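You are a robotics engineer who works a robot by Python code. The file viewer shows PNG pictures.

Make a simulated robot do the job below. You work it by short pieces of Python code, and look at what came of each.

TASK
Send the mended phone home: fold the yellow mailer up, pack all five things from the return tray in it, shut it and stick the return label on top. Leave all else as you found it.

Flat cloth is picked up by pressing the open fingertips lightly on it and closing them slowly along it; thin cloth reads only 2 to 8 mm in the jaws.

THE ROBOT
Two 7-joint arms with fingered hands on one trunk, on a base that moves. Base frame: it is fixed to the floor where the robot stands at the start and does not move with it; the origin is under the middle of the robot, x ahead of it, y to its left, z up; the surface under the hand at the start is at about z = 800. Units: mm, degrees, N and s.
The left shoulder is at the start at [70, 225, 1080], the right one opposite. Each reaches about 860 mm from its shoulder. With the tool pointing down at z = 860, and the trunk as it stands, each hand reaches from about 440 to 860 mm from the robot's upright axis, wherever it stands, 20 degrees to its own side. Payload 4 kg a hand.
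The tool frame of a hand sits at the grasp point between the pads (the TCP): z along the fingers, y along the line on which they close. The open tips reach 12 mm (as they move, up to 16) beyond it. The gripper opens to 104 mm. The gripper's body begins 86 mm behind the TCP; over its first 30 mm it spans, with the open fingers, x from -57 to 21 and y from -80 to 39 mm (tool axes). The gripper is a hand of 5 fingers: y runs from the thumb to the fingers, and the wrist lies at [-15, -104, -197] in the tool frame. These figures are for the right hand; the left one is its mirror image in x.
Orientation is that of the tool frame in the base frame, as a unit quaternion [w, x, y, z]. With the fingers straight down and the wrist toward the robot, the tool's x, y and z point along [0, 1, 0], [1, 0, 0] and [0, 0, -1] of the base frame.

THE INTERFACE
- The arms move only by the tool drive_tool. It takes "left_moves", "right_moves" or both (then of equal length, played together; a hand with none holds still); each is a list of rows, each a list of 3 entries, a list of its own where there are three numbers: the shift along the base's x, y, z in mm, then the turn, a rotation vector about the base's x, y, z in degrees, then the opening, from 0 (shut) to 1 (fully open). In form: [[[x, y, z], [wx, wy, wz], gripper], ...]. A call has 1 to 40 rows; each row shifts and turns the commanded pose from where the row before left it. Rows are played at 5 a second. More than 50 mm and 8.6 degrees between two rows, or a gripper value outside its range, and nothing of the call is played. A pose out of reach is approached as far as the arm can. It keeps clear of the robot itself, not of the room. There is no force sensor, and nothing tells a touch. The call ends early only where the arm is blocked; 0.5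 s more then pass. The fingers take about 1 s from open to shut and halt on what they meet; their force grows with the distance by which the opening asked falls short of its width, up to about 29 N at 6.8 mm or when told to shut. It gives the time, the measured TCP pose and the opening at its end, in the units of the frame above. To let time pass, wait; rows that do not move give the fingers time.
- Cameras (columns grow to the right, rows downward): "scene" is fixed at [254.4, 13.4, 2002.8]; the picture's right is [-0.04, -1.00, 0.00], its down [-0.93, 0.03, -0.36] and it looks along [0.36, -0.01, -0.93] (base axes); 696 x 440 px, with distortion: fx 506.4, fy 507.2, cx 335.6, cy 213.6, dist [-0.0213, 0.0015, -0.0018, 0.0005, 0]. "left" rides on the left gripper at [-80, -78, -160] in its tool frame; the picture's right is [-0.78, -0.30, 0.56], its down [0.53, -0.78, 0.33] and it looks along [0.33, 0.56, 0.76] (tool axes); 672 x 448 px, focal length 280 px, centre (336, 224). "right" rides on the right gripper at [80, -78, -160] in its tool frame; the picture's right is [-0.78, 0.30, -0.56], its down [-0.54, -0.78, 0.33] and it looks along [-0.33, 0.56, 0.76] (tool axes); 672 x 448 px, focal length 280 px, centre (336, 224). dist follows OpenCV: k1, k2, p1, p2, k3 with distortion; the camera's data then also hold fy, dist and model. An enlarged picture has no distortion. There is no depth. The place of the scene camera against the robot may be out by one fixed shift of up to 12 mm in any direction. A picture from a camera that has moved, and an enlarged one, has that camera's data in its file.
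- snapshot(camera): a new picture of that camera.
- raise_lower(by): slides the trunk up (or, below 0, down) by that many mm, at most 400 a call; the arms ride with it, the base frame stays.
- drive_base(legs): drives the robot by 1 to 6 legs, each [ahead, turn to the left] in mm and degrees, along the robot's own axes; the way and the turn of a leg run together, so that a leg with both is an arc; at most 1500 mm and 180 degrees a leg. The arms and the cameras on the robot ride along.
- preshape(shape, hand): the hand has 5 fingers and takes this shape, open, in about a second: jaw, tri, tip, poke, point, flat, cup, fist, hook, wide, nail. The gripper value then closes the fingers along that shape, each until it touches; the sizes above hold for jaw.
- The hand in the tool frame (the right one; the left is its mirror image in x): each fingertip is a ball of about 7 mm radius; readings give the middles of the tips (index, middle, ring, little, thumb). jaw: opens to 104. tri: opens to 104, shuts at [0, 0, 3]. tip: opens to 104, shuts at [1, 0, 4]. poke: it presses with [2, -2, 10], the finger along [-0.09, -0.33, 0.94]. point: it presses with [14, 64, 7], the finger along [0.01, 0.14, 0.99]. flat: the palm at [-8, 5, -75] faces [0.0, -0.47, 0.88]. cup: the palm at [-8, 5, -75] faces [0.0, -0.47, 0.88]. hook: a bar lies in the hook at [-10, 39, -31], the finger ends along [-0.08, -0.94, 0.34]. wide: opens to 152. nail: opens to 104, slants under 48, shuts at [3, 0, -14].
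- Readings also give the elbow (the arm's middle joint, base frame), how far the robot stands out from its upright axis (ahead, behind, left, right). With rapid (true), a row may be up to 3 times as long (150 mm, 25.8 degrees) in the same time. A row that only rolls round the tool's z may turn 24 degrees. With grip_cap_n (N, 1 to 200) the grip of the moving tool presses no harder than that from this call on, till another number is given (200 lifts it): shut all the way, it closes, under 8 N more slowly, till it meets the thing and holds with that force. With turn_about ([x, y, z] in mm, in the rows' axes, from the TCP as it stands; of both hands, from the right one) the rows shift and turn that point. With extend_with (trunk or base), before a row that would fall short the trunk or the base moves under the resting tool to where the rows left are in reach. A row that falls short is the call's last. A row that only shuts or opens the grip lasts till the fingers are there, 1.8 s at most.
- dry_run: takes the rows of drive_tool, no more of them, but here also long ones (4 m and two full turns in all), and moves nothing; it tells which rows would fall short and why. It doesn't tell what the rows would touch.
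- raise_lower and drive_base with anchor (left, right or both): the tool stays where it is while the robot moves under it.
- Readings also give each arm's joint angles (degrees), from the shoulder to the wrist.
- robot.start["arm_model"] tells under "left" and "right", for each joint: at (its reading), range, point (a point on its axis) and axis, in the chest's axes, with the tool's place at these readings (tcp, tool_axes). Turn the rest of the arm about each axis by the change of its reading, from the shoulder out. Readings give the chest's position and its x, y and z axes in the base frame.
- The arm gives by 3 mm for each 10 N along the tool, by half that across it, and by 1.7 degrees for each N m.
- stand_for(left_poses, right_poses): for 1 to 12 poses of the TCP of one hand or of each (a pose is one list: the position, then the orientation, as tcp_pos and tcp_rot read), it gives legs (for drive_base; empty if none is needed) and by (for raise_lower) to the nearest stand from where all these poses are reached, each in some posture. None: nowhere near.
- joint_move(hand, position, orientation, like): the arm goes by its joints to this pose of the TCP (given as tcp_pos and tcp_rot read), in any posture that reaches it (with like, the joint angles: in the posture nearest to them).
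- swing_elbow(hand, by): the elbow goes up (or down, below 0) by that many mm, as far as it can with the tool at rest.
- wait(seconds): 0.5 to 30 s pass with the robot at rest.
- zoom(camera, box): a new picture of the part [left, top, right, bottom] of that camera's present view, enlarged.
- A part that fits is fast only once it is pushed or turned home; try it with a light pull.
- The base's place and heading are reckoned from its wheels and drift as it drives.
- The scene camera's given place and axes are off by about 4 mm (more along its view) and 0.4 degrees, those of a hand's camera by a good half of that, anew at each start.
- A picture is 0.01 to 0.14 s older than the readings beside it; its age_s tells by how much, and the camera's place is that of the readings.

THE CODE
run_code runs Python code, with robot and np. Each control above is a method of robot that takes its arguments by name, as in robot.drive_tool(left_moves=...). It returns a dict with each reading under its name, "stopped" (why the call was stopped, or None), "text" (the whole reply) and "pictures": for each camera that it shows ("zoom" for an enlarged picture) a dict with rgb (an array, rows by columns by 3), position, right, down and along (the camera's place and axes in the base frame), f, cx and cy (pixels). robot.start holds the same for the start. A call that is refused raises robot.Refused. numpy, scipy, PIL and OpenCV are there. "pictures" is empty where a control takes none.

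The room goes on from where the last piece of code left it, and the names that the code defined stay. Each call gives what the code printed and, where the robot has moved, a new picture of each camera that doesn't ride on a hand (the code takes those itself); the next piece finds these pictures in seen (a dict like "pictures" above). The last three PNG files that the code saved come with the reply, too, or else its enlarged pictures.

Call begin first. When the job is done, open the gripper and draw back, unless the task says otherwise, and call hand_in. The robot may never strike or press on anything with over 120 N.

Request:
begin()

```text
The code runs in /workdir/runs/start0.
t: 0.0
left_tcp_pos: [490.4, 195.7, 1033.8]
left_tcp_rot: [0.0, 0.707, 0.707, 0.0]
left_width: 103.9
left_shape: jaw
left_fingertips: [[-6.4, 58.2, 2.7], [10.8, 59.2, 3.7], [27.4, 60.2, 0.0], [42.3, 57.1, -18.9], [0.0, -59.3, 1.2]]
left_joint angles: [74.9, 41.8, -39.3, 120.9, 61.6, -115.2, 55.7]
left_elbow: [320.0, 433.5, 1028.0]
right_tcp_pos: [471.4, -188.2, 1048.5]
right_tcp_rot: [0.0, 0.707, 0.707, 0.0]
right_width: 103.7
right_shape: jaw
right_fingertips: [[6.2, 58.1, 3.2], [-11.2, 59.2, 4.2], [-28.8, 59.6, -0.1], [-43.1, 56.9, -18.7], [-0.1, -58.6, 1.7]]
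right_joint angles: [85.5, 46.8, -49.5, 122.8, -109.7, 110.3, -117.5]
right_elbow: [304.8, -452.5, 1075.1]
trunk travel left (down, up): [-575.0, 365.0]
robot x, y, heading: [-4.2, 4.1, -0.2]
stands out: [566.0, 270.0, 513.0, 532.0]
chest position: [0.8, -0.2, 1080.1]
chest axes: [[1.0, 0.0, -0.0002], [0.0, 1.0, 0.0], [0.0002, 0.0, 1.0]]
at 0 s; pictures: scene
```

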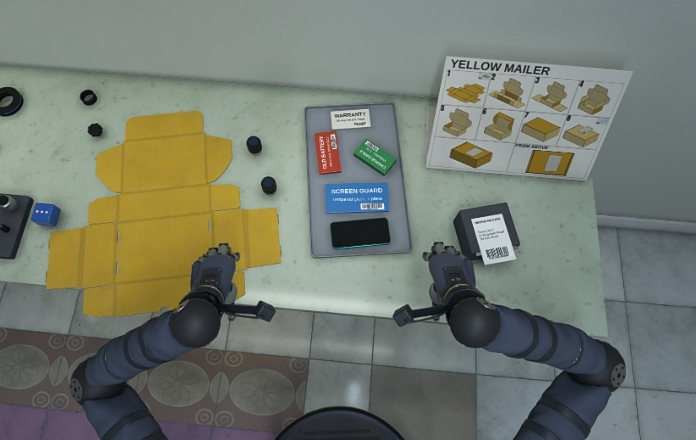

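```python
from PIL import Image
import cv2
print(robot.start.keys())
print(robot.start['arm_model'])
def save(p,name): Image.fromarray(p['rgb']).save(name)
r=robot.zoom(camera='scene',box=[420,45,640,190]); save(r['pictures']['zoom'],'card.png'); print(r['text'])
r=robot.zoom(camera='scene',box=[30,95,300,330]); save(r['pictures']['zoom'],'mailer.png')
r=robot.zoom(camera='scene',box=[290,90,540,280]); save(r['pictures']['zoom'],'tray.png')
print({k:(v if k!='rgb' else v.shape) for k,v in r['pictures']['zoom'].items()})
```

```text
dict_keys(['stopped', 'text', 't', 'left_tcp_pos', 'left_tcp_rot', 'left_width', 'left_shape', 'left_fingertips', 'left_joint angles', 'left_elbow', 'right_tcp_pos', 'right_tcp_rot', 'right_width', 'right_shape', 'right_fingertips', 'right_joint angles', 'right_elbow', 'trunk travel left (down, up)', 'robot x, y, heading', 'stands out', 'chest position', 'chest axes', 'pictures', 'arm_model'])
{'left': {'at': [74.94, 41.77, -39.29, 120.93, 61.56, -115.17, 55.68], 'range': [[-66.0, 170.0], [-23.0, 147.0], [-147.0, 147.0], [2.0, 144.0], [-164.0, 164.0], [-115.0, 115.0], [-172.0, 172.0]], 'point': [[69.8, 155.0, 0.1], [69.8, 225.0, 0.1], [141.1, 290.9, -19.1], [319.7, 435.4, -51.1], [353.3, 367.8, 16.3], [385.3, 210.2, 152.7], [418.4, 210.2, 108.7]], 'axis': [[0.0, -1.0, 0.0], [0.2596, 0.0, 0.9657], [-0.7203, -0.6661, 0.1936], [0.3335, -0.5773, -0.7454], [-0.1516, 0.7475, -0.6468], [-0.6594, -0.5639, -0.4971], [-0.6019, -0.0001, 0.7985]], 'slides': [False, False, False, False, False, False, False], 'tcp': [489.8, 195.2, -44.6], 'tool_axes': [[-0.0001, 1.0, 0.0], [1.0, 0.0001, 0.0002], [0.0002, 0.0, -1.0]]}, 'right': {'at': [85.52, 46.76, -49.46, 122.78, -109.69, 110.28, -117.49], 'range': [[-66.0, 170.0], [-23.0, 147.0], [-147.0, 147.0], [2.0, 144.0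], [-164.0, 164.0], [-115.0, 115.0], [-172.0, 172.0]], 'point': [[69.8, -155.0, 0.1], [69.8, -225.0, 0.1], [137.4, -297.1, -5.2], [307.2, -455.0, -5.5], [338.8, -379.1, 53.5], [367.7, -203.6, 166.8], [400.8, -203.6, 122.9]], 'axis': [[0.0, -1.0, 0.0], [-0.078, 0.0, -0.997], [0.683, -0.7285, -0.0534], [-0.4128, -0.4452, 0.7946], [0.1368, 0.8322, 0.5374], [-0.7088, 0.4612, -0.5337], [0.6017, 0.0004, -0.7987]], 'slides': [False, False, False, False, False, False, False], 'tcp': [472.1, -188.6, -30.5], 'tool_axes': [[-0.0006, 1.0, 0.0], [1.0, 0.0006, -0.0002], [-0.0002, 0.0, -1.0]]}}
3.02 times; it has an f, cx and cy of its own
{'position': array([ 254.4,   13.4, 2002.8]), 'right': array([-0.0352, -0.9994,  0.    ]), 'down': array([-0.932 ,  0.0328, -0.3611]), 'along': array([ 0.3608, -0.0127, -0.9325]), 'f': 1172.3, 'cx': 163.3, 'cy': 286.1, 'age_s': 0.13, 'rgb': (441, 696, 3)}
at 0 s; pictures: card.png, mailer.png, tray.png
```

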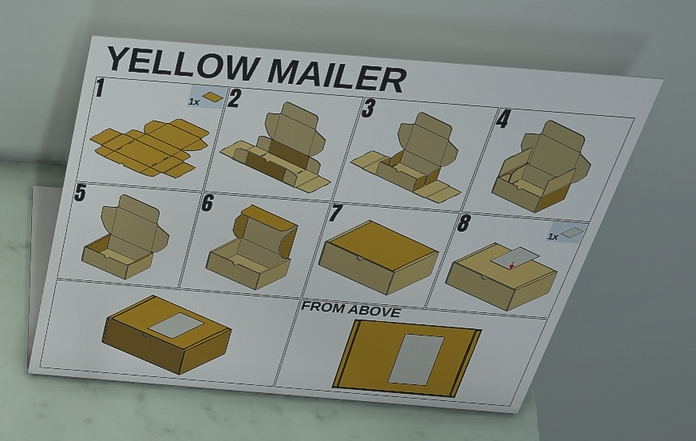

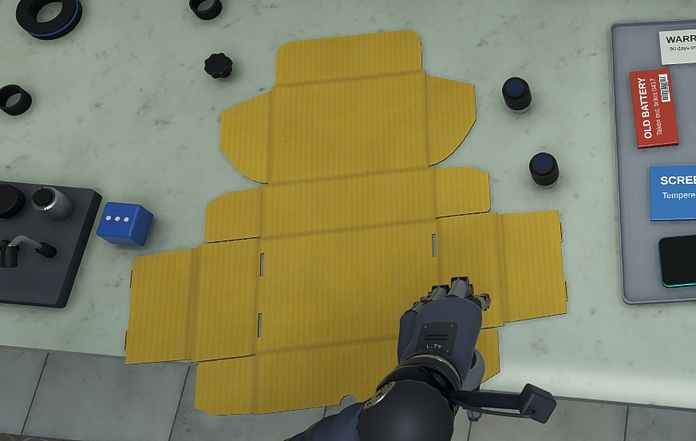

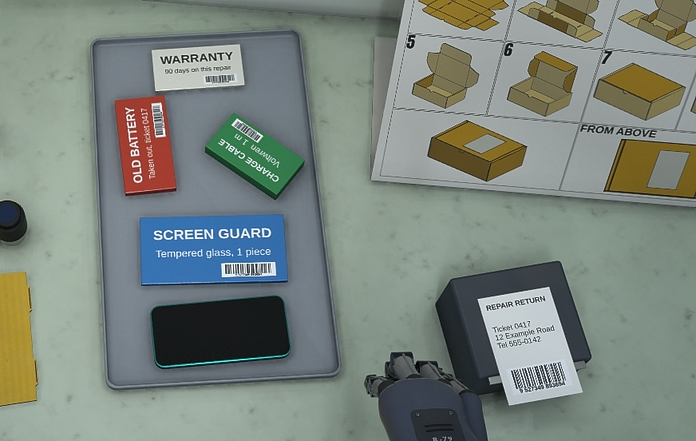

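```python
def zoom(box,name,cam='scene',scale=1):
    r=robot.zoom(camera=cam,box=box); p=r['pictures']['zoom']
    im=Image.fromarray(p['rgb'])
    if scale!=1: im=im.resize((int(im.width*scale),int(im.height*scale)),Image.LANCZOS)
    im.save(name); return p
zoom([440,65,535,125],'c1.png',scale=1.6)
zoom([525,70,630,135],'c2.png',scale=1.6)
zoom([435,100,530,160],'c3.png',scale=1.6)
```

```text
at 0 s; pictures: c1.png, c2.png, c3.png
```

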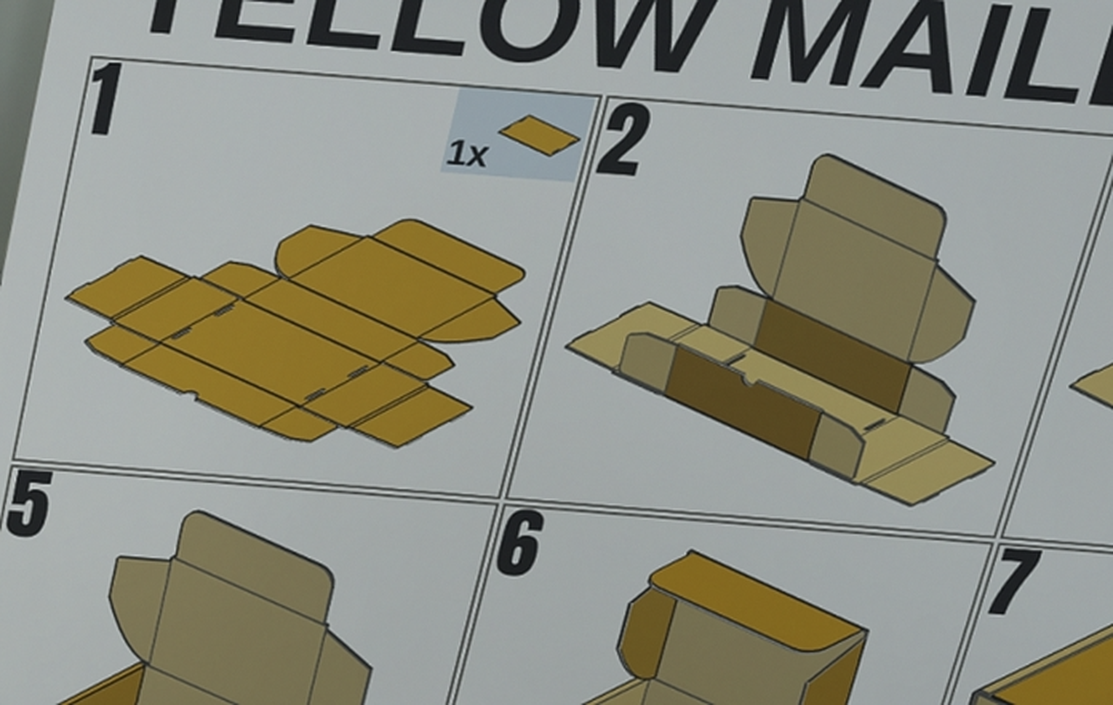

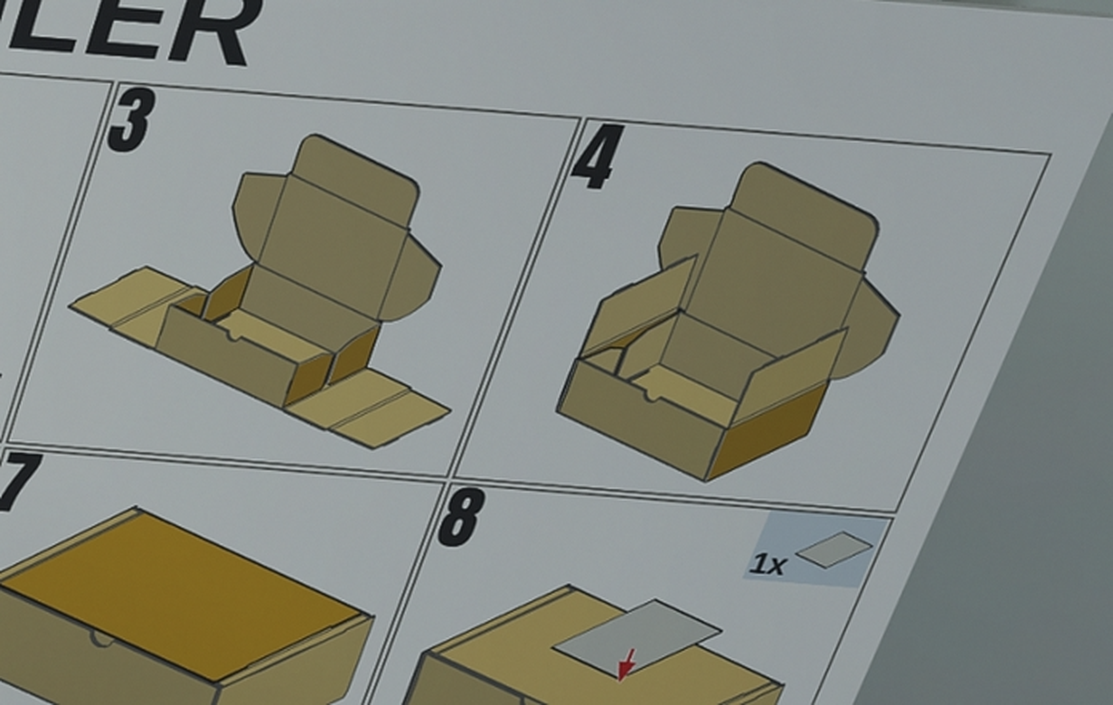

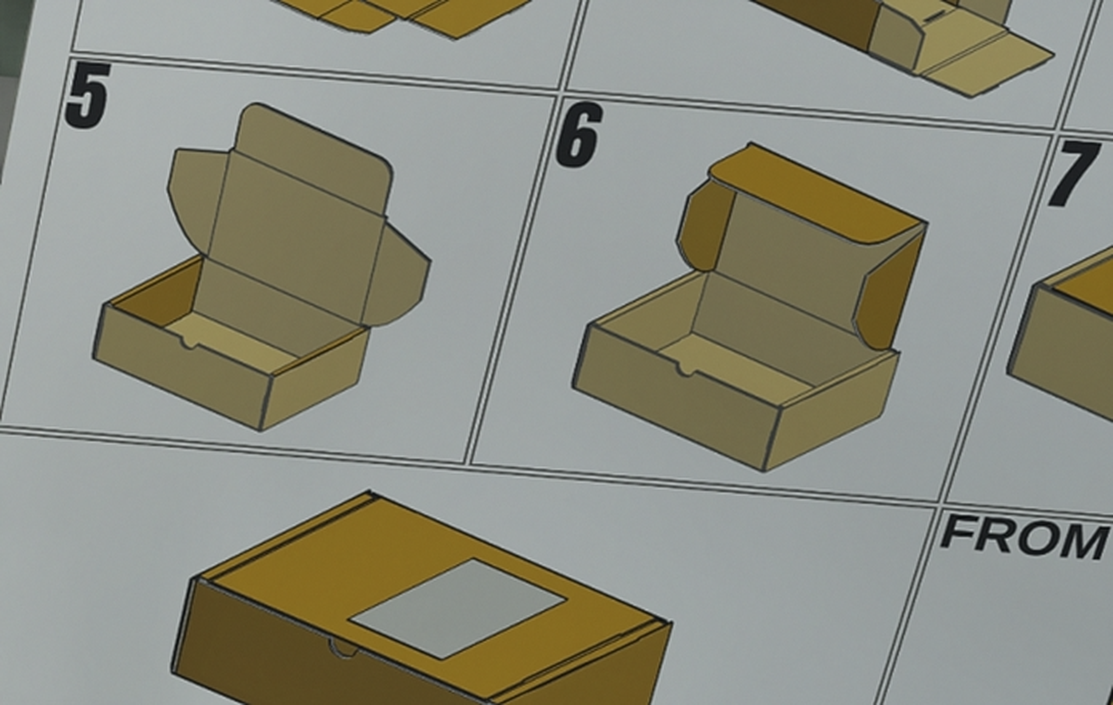

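```python
zoom([510,105,620,180],'c4.png',scale=1.6)
def snap(cam,name=None,scale=1):
    r=robot.snapshot(camera=cam); p=r['pictures'][cam]
    im=Image.fromarray(p['rgb'])
    if scale!=1: im=im.resize((int(im.width*scale),int(im.height*scale)),Image.LANCZOS)
    im.save(name or cam+'.png'); return p
pl=snap('left'); pr=snap('right')
print({k:v for k,v in pl.items() if k!='rgb'})
print({k:v for k,v in robot.start['pictures']['scene'].items() if k!='rgb'})
```

```text
{'position': array([ 410.5,  115.4, 1194.5]), 'right': array([-0.2965, -0.7765, -0.5559]), 'down': array([-0.777 ,  0.5345, -0.3323]), 'along': array([ 0.5552,  0.3336, -0.7619]), 'f': 280.5, 'cx': 336.0, 'cy': 224.0, 'age_s': 0.028}
{'position': array([ 254.4,   13.4, 2002.8]), 'right': array([-0.0352, -0.9994,  0.    ]), 'down': array([-0.932 ,  0.0328, -0.3611]), 'along': array([ 0.3608, -0.0127, -0.9325]), 'f': 506.4, 'cx': 335.6, 'cy': 213.6, 'fy': 507.2, 'dist': array([-0.0213,  0.0015, -0.0018,  0.0005,  0.    ]), 'model': 'radial', 'age_s': 0.13}
at 0 s; pictures: c4.png, left.png, right.png
```

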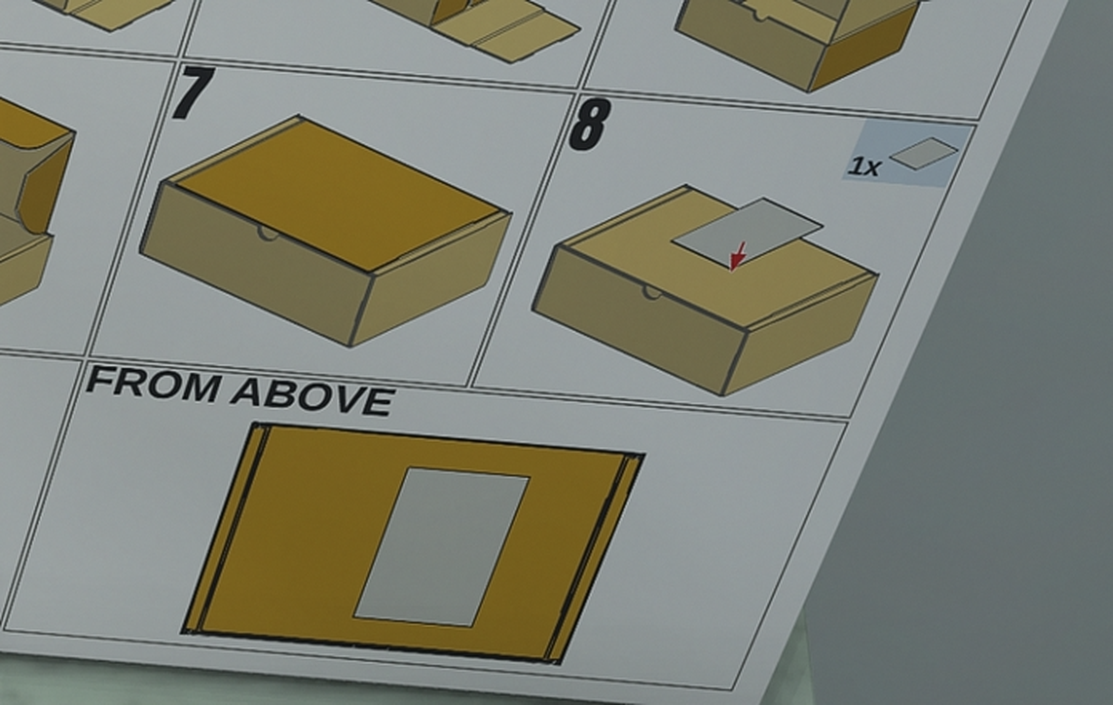

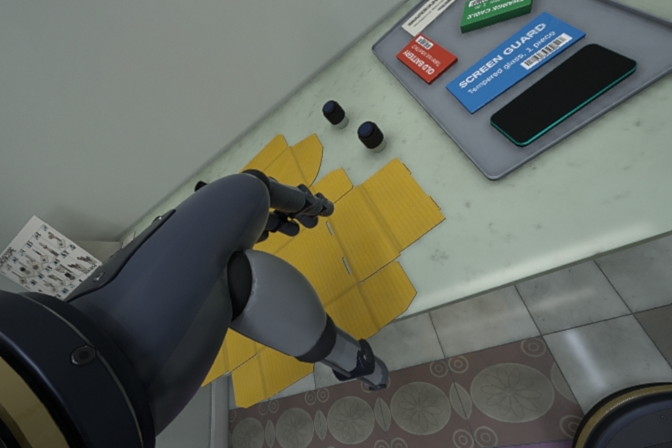

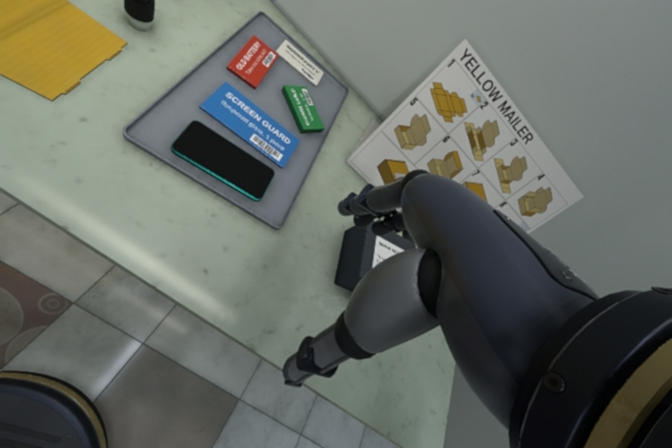

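```python
from scipy.spatial.transform import Rotation as Rot
np.set_printoptions(precision=1,suppress=True,linewidth=160)
def proj(p,P):
    P=np.atleast_2d(np.array(P,float)); d=P-p['position']
    x=d@p['right']; y=d@p['down']; z=d@p['along']
    x=x/z; y=y/z
    if 'dist' in p and p['dist'] is not None:
        k1,k2,p1,p2,k3=p['dist']; r2=x*x+y*y; k=1+k1*r2+k2*r2*r2+k3*r2**3
        x,y=x*k+2*p1*x*y+p2*(r2+2*x*x), y*k+p1*(r2+2*y*y)+2*p2*x*y
    return np.stack([p['cx']+p['f']*x,p['cy']+p.get('fy',p['f'])*y],1)
def ray(p,u,v):
    x=(u-p['cx'])/p['f']; y=(v-p['cy'])/p.get('fy',p['f'])
    if 'dist' in p and p['dist'] is not None:
        k1,k2,p1,p2,k3=p['dist']; x0,y0=x,y
        for _ in range(8):
            r2=x*x+y*y; k=1+k1*r2+k2*r2*r2+k3*r2**3
            x=(x0-(2*p1*x*y+p2*(r2+2*x*x)))/k; y=(y0-(p1*(r2+2*y*y)+2*p2*x*y))/k
    d=p['along']+x*p['right']+y*p['down']; return d/np.linalg.norm(d)
def hit(p,u,v,z=800):
    d=ray(p,u,v); return p['position']+d*(z-p['position'][2])/d[2]
def tri(obs):
    A=np.zeros((3,3)); b=np.zeros(3)
    for p,u,v in obs:
        d=ray(p,u,v); M=np.eye(3)-np.outer(d,d); A+=M; b+=M@p['position']
    X=np.linalg.solve(A,b)
    return X,[np.linalg.norm((np.eye(3)-np.outer(ray(p,u,v),ray(p,u,v)))@(X-p['position'])) for p,u,v in obs]
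def ortho(p,xr,yr,z=800,s=1.5,name=None,grid=50):
    H=int((xr[1]-xr[0])*s); W=int((yr[1]-yr[0])*s)
    xs=xr[1]-np.arange(H)/s; ys=yr[1]-np.arange(W)/s
    X,Y=np.meshgrid(xs,ys,indexing='ij')
    P=np.stack([X.ravel(),Y.ravel(),np.full(X.size,z)],1)
    uv=proj(p,P).astype(np.float32)
    bad=((P-p['position'])@p['along'])<=0; uv[bad]=-10
    im=cv2.remap(p['rgb'],uv[:,0].reshape(H,W),uv[:,1].reshape(H,W),cv2.INTER_CUBIC)
    if grid:
        ov=im.copy()
        for x in np.arange(np.ceil(xr[0]/grid)*grid,xr[1],grid):
            r=int(round((xr[1]-x)*s)); cv2.line(ov,(0,r),(W,r),(0,255,255),1); cv2.putText(im,str(int(x)),(2,r-2),0,0.4,(255,0,0),1);cv2.putText(ov,str(int(x)),(2,r-2),0,0.4,(255,0,0),1)
        for y in np.arange(np.ceil(yr[0]/grid)*grid,yr[1],grid):
            c=int(round((yr[1]-y)*s)); cv2.line(ov,(c,0),(c,H),(0,255,255),1); cv2.putText(im,str(int(y)),(c+2,12),0,0.4,(255,0,0),1);cv2.putText(ov,str(int(y)),(c+2,12),0,0.4,(255,0,0),1)
        im=cv2.addWeighted(im,0.75,ov,0.25,0)
    if name: Image.fromarray(im).save(name)
    return im
S0=robot.start['pictures']['scene']
ortho(S0,[350,1100],[-700,900],s=0.9,name='top.png',grid=100)
pm=robot.zoom(camera='scene',box=[30,95,300,330])['pictures']['zoom']
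ortho(pm,[400,1050],[100,750],s=1.7,name='topm.png',grid=50)
```

```text
at 0 s; pictures: top.png, topm.png
```

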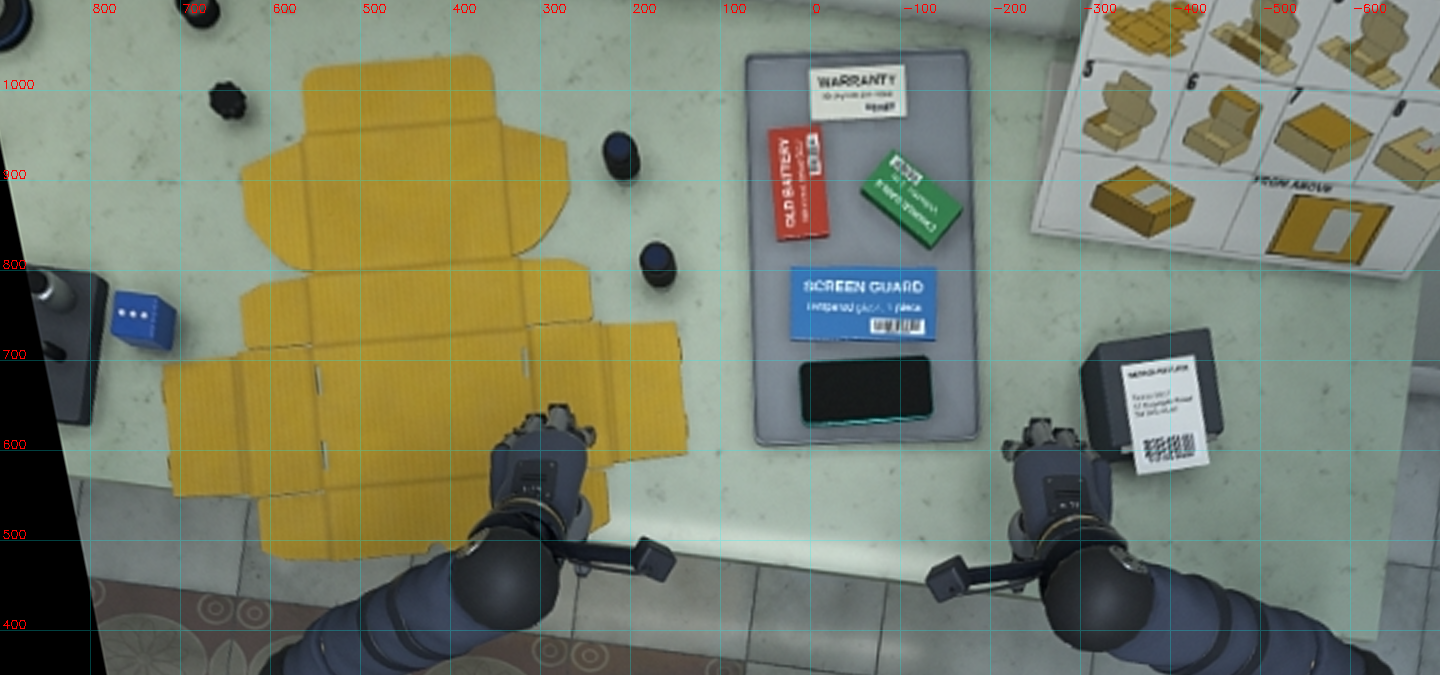

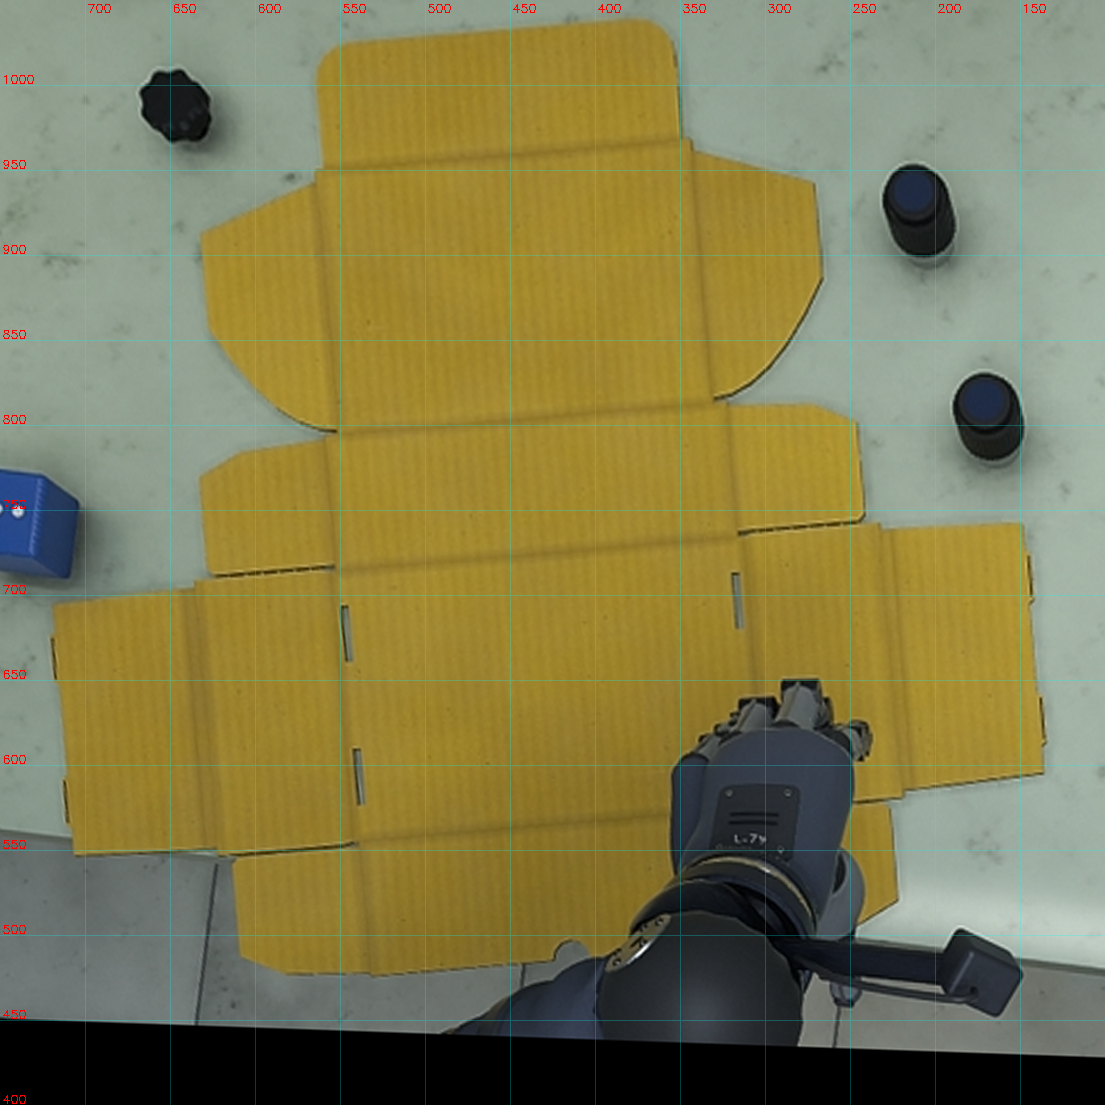

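```python
ST={}
def upd(r):
    for k,v in r.items():
        if k not in('pictures','text'): ST[k]=v
    return r
upd(robot.start)
def q2R(q): return Rot.from_quat([q[1],q[2],q[3],q[0]]).as_matrix()
def R2q(R):
    x,y,z,w=Rot.from_matrix(R).as_quat(); return [float(w),float(x),float(y),float(z)]
def rv(v): return Rot.from_rotvec(np.radians(np.array(v,float))).as_matrix()
def meas(h): return np.array(ST[h+'_tcp_pos'],float),q2R(ST[h+'_tcp_rot'])
CMD={}; GR={'left':1.0,'right':1.0}
def sync(*hs):
    for h in hs or('left','right'): CMD[h]=meas(h)
sync()
def status():
    for h in('left','right'):
        p,R=meas(h); c,Rc=CMD[h]
        print(h,'p',p,'err',p-c,'rot err',np.degrees(Rot.from_matrix(R@Rc.T).as_rotvec()),'w',ST[h+'_width'],ST[h+'_shape'],'q',np.array(ST[h+'_joint angles']),'elb',np.array(ST[h+'_elbow']))
    print('t',ST['t'],'stopped',ST['stopped'],'base',ST['robot x, y, heading'],'chest',ST['chest position'])
r=upd(robot.raise_lower(by=120)); print(r['text'])
r=upd(robot.drive_base(legs=[[0,76],[385,0],[0,-71]])); print(r['text']); sync()
```

```text
t: 2.1
left_tcp_pos: [491.7, 196.2, 1155.0]
left_tcp_rot: [0.0, 0.707, 0.707, 0.0]
left_width: 103.9
left_shape: jaw
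left_fingertips: [[-6.4, 58.2, 2.7], [10.8, 59.2, 3.7], [27.4, 60.2, 0.0], [42.3, 57.1, -18.9], [0.0, -59.3, 1.2]]
left_joint angles: [75.6, 41.9, -39.6, 120.7, 62.0, -115.1, 55.8]
left_elbow: [322.2, 439.3, 1148.4]
right_tcp_pos: [472.6, -188.2, 1169.2]
right_tcp_rot: [0.0, 0.707, 0.707, 0.0]
right_width: 103.7
right_shape: jaw
right_fingertips: [[6.2, 58.1, 3.2], [-11.2, 59.2, 4.2], [-28.8, 59.6, -0.1], [-43.1, 56.9, -18.7], [-0.1, -58.6, 1.7]]
right_joint angles: [86.2, 46.8, -49.8, 122.5, -109.2, 110.3, -117.4]
right_elbow: [307.7, -455.2, 1193.8]
trunk travel left (down, up): [-695.0, 245.0]
robot x, y, heading: [-4.2, 4.1, -0.2]
stands out: [567.0, 270.0, 514.0, 532.0]
chest position: [0.2, 0.6, 1196.9]
chest axes: [[1.0, 0.0, -0.0006], [0.0, 1.0, 0.0], [0.0006, 0.0, 1.0]]
t: 11.2
left_tcp_pos: [568.7, 596.8, 1155.9]
left_tcp_rot: [0.001, 0.689, 0.725, 0.0]
left_width: 103.9
left_shape: jaw
left_fingertips: [[-6.4, 58.2, 2.7], [10.8, 59.2, 3.7], [27.4, 60.2, 0.0], [42.3, 57.1, -18.9], [0.0, -59.3, 1.2]]
left_joint angles: [75.6, 41.8, -39.6, 120.7, 62.0, -115.2, 55.8]
left_elbow: [384.6, 828.3, 1148.4]
right_tcp_pos: [570.9, 213.5, 1168.8]
right_tcp_rot: [0.0, 0.688, 0.726, 0.001]
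right_width: 103.7
right_shape: jaw
right_fingertips: [[6.2, 58.1, 3.2], [-11.2, 59.2, 4.2], [-28.8, 59.6, -0.1], [-43.1, 56.9, -18.7], [-0.1, -58.6, 1.7]]
right_joint angles: [86.2, 46.8, -49.9, 122.5, -109.3, 110.2, -117.4]
right_elbow: [420.2, -63.6, 1194.4]
trunk travel left (down, up): [-692.0, 248.0]
robot x, y, heading: [88.1, 376.3, 3.3]
stands out: [566.0, 270.0, 514.0, 531.0]
chest position: [89.5, 377.6, 1197.3]
chest axes: [[0.9986, 0.0519, -0.0002], [-0.0519, 0.9986, -0.0003], [0.0002, 0.0003, 1.0]]
at 11 s; pictures: scene
```

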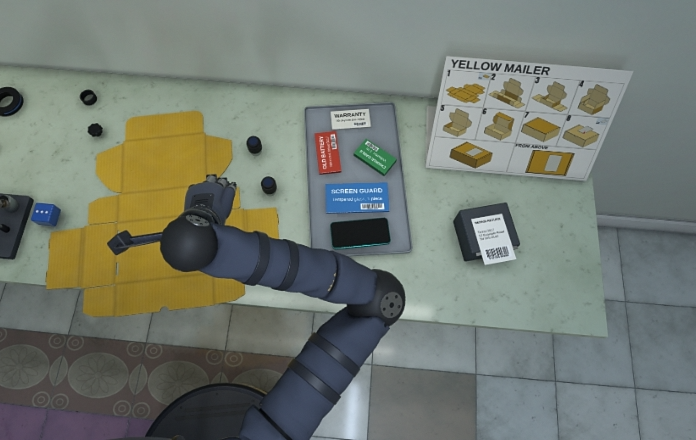

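```python
pl=snap('left',scale=1.6); pr=snap('right',scale=1.6)
print(pl['position'],pr['position'])
a=ortho(pl,[400,1100],[50,800],s=1.0); b=ortho(pr,[400,1100],[50,800],s=1.0)
Image.fromarray(np.hstack([a,b])).save('o.png')
```

```text
[ 494.8  514.2 1314.5] [ 487.   289.8 1327.4]
at 11 s; pictures: left.png, right.png, o.png
```

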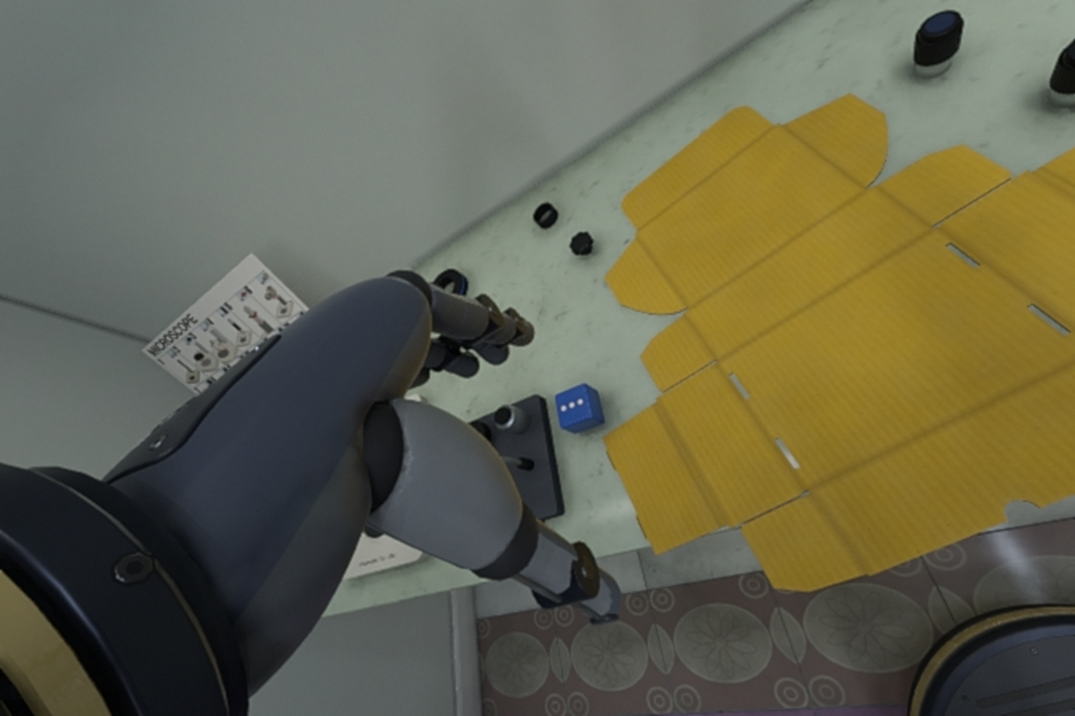

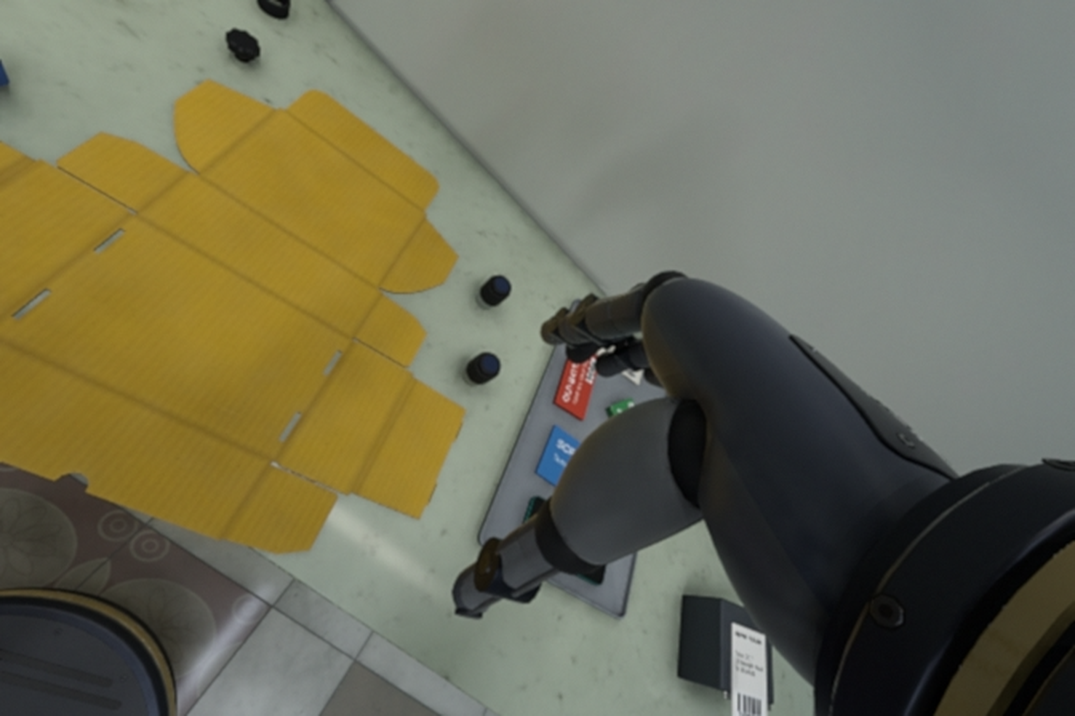

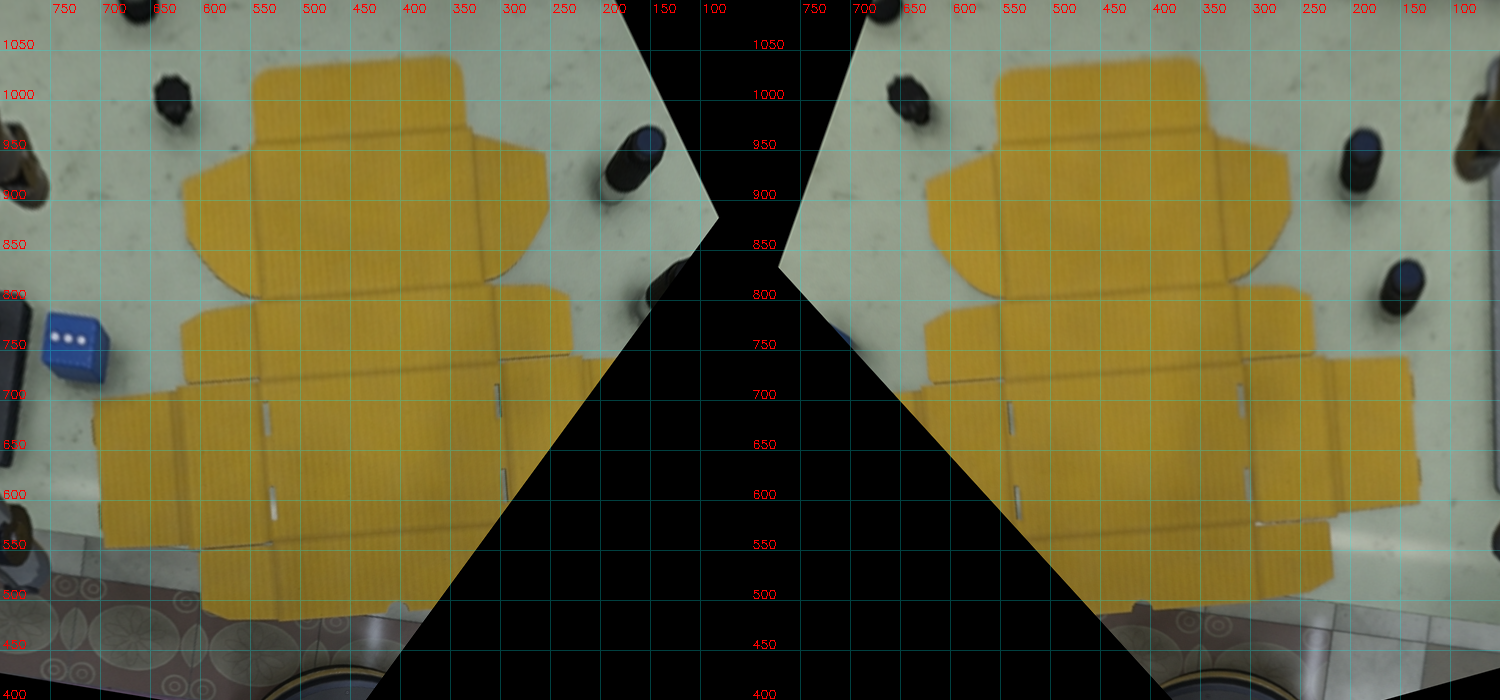

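```python
AM=robot.start['arm_model']
from scipy.optimize import least_squares
def chest(): return np.array(ST['chest position'],float),np.array(ST['chest axes'],float).T
def rodr(a,th):
    K=np.array([[0,-a[2],a[1]],[a[2],0,-a[0]],[-a[1],a[0],0]]); return np.eye(3)+np.sin(th)*K+(1-np.cos(th))*K@K
def fk(h,q,ch=None,pts=False):
    m=AM[h]; R=np.eye(3); t=np.zeros(3); P=[]
    for i in range(7):
        a=np.array(m['axis'][i]); a=a/np.linalg.norm(a); p=np.array(m['point'][i])
        P.append(R@p+t)
        Ri=rodr(a,np.radians(q[i]-m['at'][i])); t=t+R@(p-Ri@p); R=R@Ri
    c,C=ch or chest()
    pos=c+C@(R@np.array(m['tcp'])+t); Rt=C@R@np.array(m['tool_axes']).T
    if pts: return pos,Rt,np.array([c+C@x for x in P])
    return pos,Rt
for h in('left','right'):
    p,R,P=fk(h,ST[h+'_joint angles'],pts=True); print(p,meas(h)[0]); print(P); print((P-p)@R)
def ik(h,p,R,q0=None,ch=None,margin=2):
    q0=np.array(q0 if q0 is not None else ST[h+'_joint angles'],float)
    lo=np.array(AM[h]['range'])[:,0]+margin; hi=np.array(AM[h]['range'])[:,1]-margin
    def f(q):
        pp,RR=fk(h,q,ch); return np.r_[pp-p,200*Rot.from_matrix(RR@R.T).as_rotvec(),0.01*(q-q0)]
    s=least_squares(f,np.clip(q0,lo+.01,hi-.01),bounds=(lo,hi),max_nfev=60)
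    return s.x,np.linalg.norm(s.fun[:6])
def interp(a,b,step=25,ang=6):
    (p0,R0),(p1,R1)=a,b
    w=Rot.from_matrix(R1@R0.T).as_rotvec()
    n=max(1,int(np.ceil(max(np.linalg.norm(p1-p0)/step,np.degrees(np.linalg.norm(w))/ang))))
    return n
def lerp(a,b,t):
    (p0,R0),(p1,R1)=a,b
    w=Rot.from_matrix(R1@R0.T).as_rotvec()
    return p0+(p1-p0)*t,Rot.from_rotvec(w*t).as_matrix()@R0
def mkrows(L=None,Rr=None,step=25,ang=6):
    """L,Rr: lists of (pos,R[,grip]) waypoints of equal length"""
    W={h:w for h,w in(('left',L),('right',Rr)) if w is not None}
    W={h:([w] if isinstance(w,tuple) else w) for h,w in W.items()}
    cur={h:CMD[h] for h in W}; g={h:GR[h] for h in W}; rows={h:[] for h in W}; poses={h:[] for h in W}
    N=max(len(w) for w in W.values())
    for k in range(N):
        tg={}
        for h in W:
            w=W[h][min(k,len(W[h])-1)]
            tg[h]=(np.array(w[0],float) if w[0] is not None else cur[h][0],w[1] if w[1] is not None else cur[h][1],w[2] if len(w)>2 else g[h])
        n=max(interp(cur[h],tg[h][:2],step,ang) for h in W)
        for h in W:
            prev=cur[h]
            for i in range(1,n+1):
                x=lerp(cur[h],tg[h][:2],i/n); gg=g[h]+(tg[h][2]-g[h])*i/n
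                rows[h].append([(x[0]-prev[0]).tolist(),np.degrees(Rot.from_matrix(x[1]@prev[1].T).as_rotvec()).tolist(),float(np.clip(gg,0,1))]); poses[h].append((x[0],x[1],gg)); prev=x
            cur[h]=tg[h][:2]; g[h]=tg[h][2]
    return rows,poses
def go(L=None,R=None,step=25,ang=6,quiet=False,**kw):
    rows,poses=mkrows(L,R,step,ang)
    n=len(next(iter(rows.values())))
    for i in range(0,n,40):
        r=upd(robot.drive_tool(**{h+'_moves':rows[h][i:i+40] for h in rows},**kw))
        j=min(i+40,n)-1
        for h in rows: CMD[h]=poses[h][j][:2]; GR[h]=float(np.clip(poses[h][j][2],0,1))
        if r['stopped']:
            print('STOPPED',r['stopped']); print(r['text'][:600]); status(); sync(*rows.keys()); return False
    if not quiet: status()
    return True
def dry(L=None,R=None,step=60,ang=15):
    rows,poses=mkrows(L,R,step,ang)
    r=robot.dry_run(**{h+'_moves':rows[h][:40] for h in rows}); print(len(next(iter(rows.values()))),r['text']); return r
RD=np.array([[0,1,0],[1,0,0],[0,0,-1.]]).T
def Rz(a): return rv([0,0,a])
def Rx(a): return rv([a,0,0])
def Ry(a): return rv([0,a,0])
def campose(h,p,R):
    s=-1 if h=='left' else 1
    return p+R@np.array([80*s,-78,-160]), R@np.array([-0.33*s,0.56,0.76])
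go(L=([540,640,960],Rz(3)@RD),R=([560,200,960],Rz(3)@RD))
pl=snap('left',scale=1.6); pr=snap('right',scale=1.6)
```

```text
[ 568.3  597.7 1155.1] [ 568.7  596.8 1155.9]
[[ 151.2  536.  1197.3]
 [ 147.5  605.9 1197.3]
 [ 215.5  675.5 1178.9]
 [ 386.6  829.1 1148.8]
 [ 423.5  763.2 1216.3]
 [ 463.3  607.2 1352.4]
 [ 496.3  608.9 1308.4]]
[[ -40.1 -419.8  -42.1]
 [  29.9 -419.8  -42. ]
 [  95.8 -348.4  -23.6]
 [ 240.4 -169.5    6.4]
 [ 172.8 -136.1  -61.1]
 [  15.  -104.4 -197.3]
 [  15.   -71.4 -153.3]]
[ 570.9  213.8 1168.8] [ 570.9  213.5 1168.8]
[[ 167.2  226.4 1197.4]
 [ 170.9  156.5 1197.5]
 [ 242.1   88.  1193. ]
 [ 419.8  -60.9 1194.6]
 [ 447.5   16.6 1253.4]
 [ 467.6  193.6 1366.2]
 [ 500.6  195.3 1322.3]]
[[  33.4 -402.4  -28.1]
 [ -36.6 -402.4  -28.1]
 [-108.7 -334.8  -23.7]
 [-266.6 -165.   -25.4]
 [-190.6 -133.4  -84.3]
 [ -14.9 -104.4 -197.3]
 [ -15.   -71.3 -153.4]]
left p [539.3 639.4 956.9] err [-0.7 -0.6 -3.1] rot err [-0.1 -0.1 -0.1] w 103.9 jaw q [ 48.1  63.8 -52.  132.8  44.4 -82.7  60.7] elb [ 261.5  901.7 1099.5]
right p [561.  199.2 960. ] err [ 1.  -0.8  0. ] rot err [0.1 0.1 0.1] w 103.5 jaw q [  64.7   60.   -70.3  133.7 -135.6   84.  -109.4] elb [ 351.  -112.1 1123.6]
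t 13.5 stopped None base [88.0, 376.3, 3.3] chest [89.4, 377.3, 1197.5]
at 13 s; pictures: scene, left.png, right.png
```

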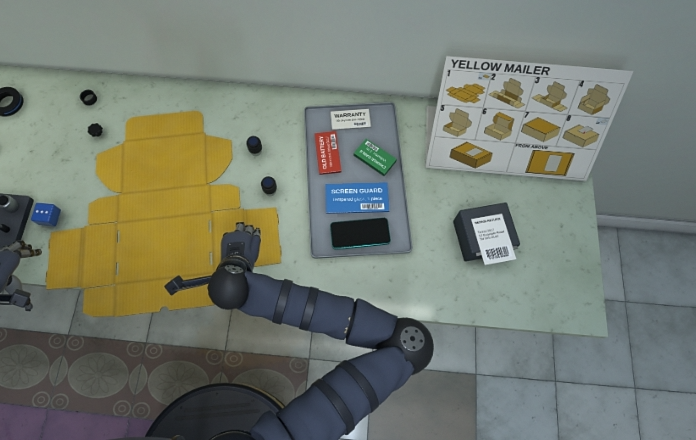

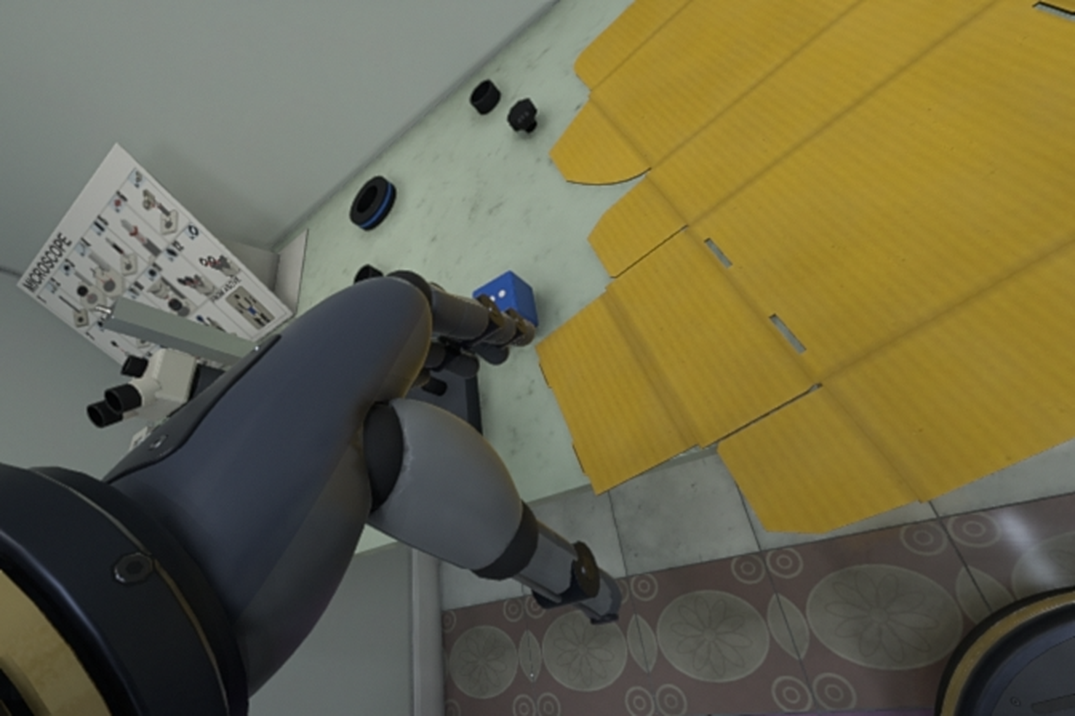

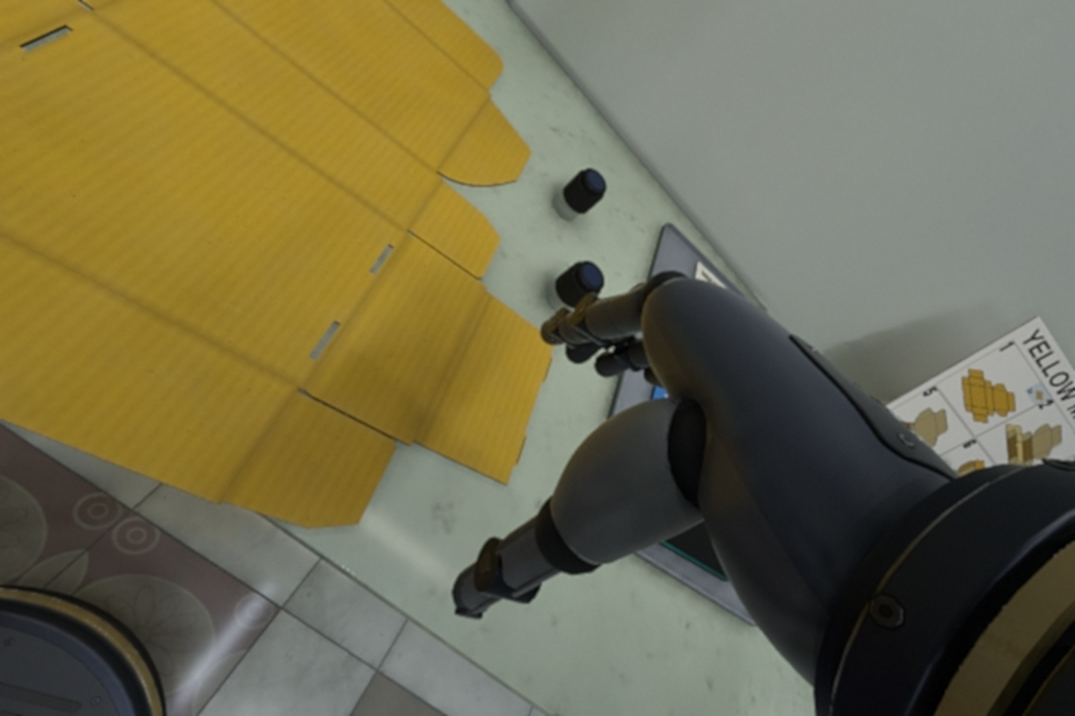

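```python
PL1,PR1=pl,pr
def orthoF(p,T,ur,vr,w=0,s=2,name=None,grid=20):
    o,R=T
    H=int((ur[1]-ur[0])*s); W=int((vr[1]-vr[0])*s)
    us=ur[1]-np.arange(H)/s; vs=vr[1]-np.arange(W)/s
    U,V=np.meshgrid(us,vs,indexing='ij')
    P=o+np.stack([U.ravel(),V.ravel(),np.full(U.size,w)],1)@R.T
    uv=proj(p,P).astype(np.float32); bad=((P-p['position'])@p['along'])<=0; uv[bad]=-10
    im=cv2.remap(p['rgb'],uv[:,0].reshape(H,W),uv[:,1].reshape(H,W),cv2.INTER_CUBIC)
    if grid:
        ov=im.copy()
        for x in np.arange(np.ceil(ur[0]/grid)*grid,ur[1],grid):
            r=int(round((ur[1]-x)*s)); cv2.line(ov,(0,r),(W,r),(0,255,255),1)
            for i_ in(im,ov): cv2.putText(i_,str(int(x)),(2,r-2),0,0.35,(255,0,0),1)
        for y in np.arange(np.ceil(vr[0]/grid)*grid,vr[1],grid):
            c=int(round((vr[1]-y)*s)); cv2.line(ov,(c,0),(c,H),(0,255,255),1)
            for i_ in(im,ov): cv2.putText(i_,str(int(y)),(c+2,12),0,0.35,(255,0,0),1)
        im=cv2.addWeighted(im,0.8,ov,0.2,0)
    if name: Image.fromarray(im).save(name)
    return im
k=1.6
print(tri([(pl,708/k,240/k),(pr,80/k,3/k)]))
# slots
for a in [((710,240),(728,266)),((773,316),(803,350))]:
    print([hit(pl,x/k,y/k,801) for x,y in a])
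for a in [((391,246),(374,273)),((337,323),(315,359)),((70,30),(23,47))]:
    print([hit(pr,x/k,y/k,801) for x,y in a])
print([hit(pl,x/k,y/k,801) for x,y in [(1036,6)]])
T0=(np.array([648,421,801.]),Rz(4.8))
orthoF(pl,T0,[-180,420],[-20,320],s=2,name='a.png')
orthoF(pr,T0,[-180,420],[-320,140],s=2,name='b.png')
```

```text
(array([695.2, 533.7, 818.9]), [np.float64(9.590453459630085), np.float64(9.590453459630053)])
[array([695.4, 531.8, 801. ]), array([665.6, 531.9, 801. ])]
[array([611.6, 526.8, 801. ]), array([580.3, 524.1, 801. ])]
[array([716.4, 309.4, 801. ]), array([685. , 305.9, 801. ])]
[array([631.3, 302.9, 801. ]), array([599.7, 298.8, 801. ])]
[array([698.5, 540.6, 801. ]), array([667.6, 540.4, 801. ])]
[array([713.3, 301.5, 801. ])]
at 13 s; pictures: a.png, b.png
```

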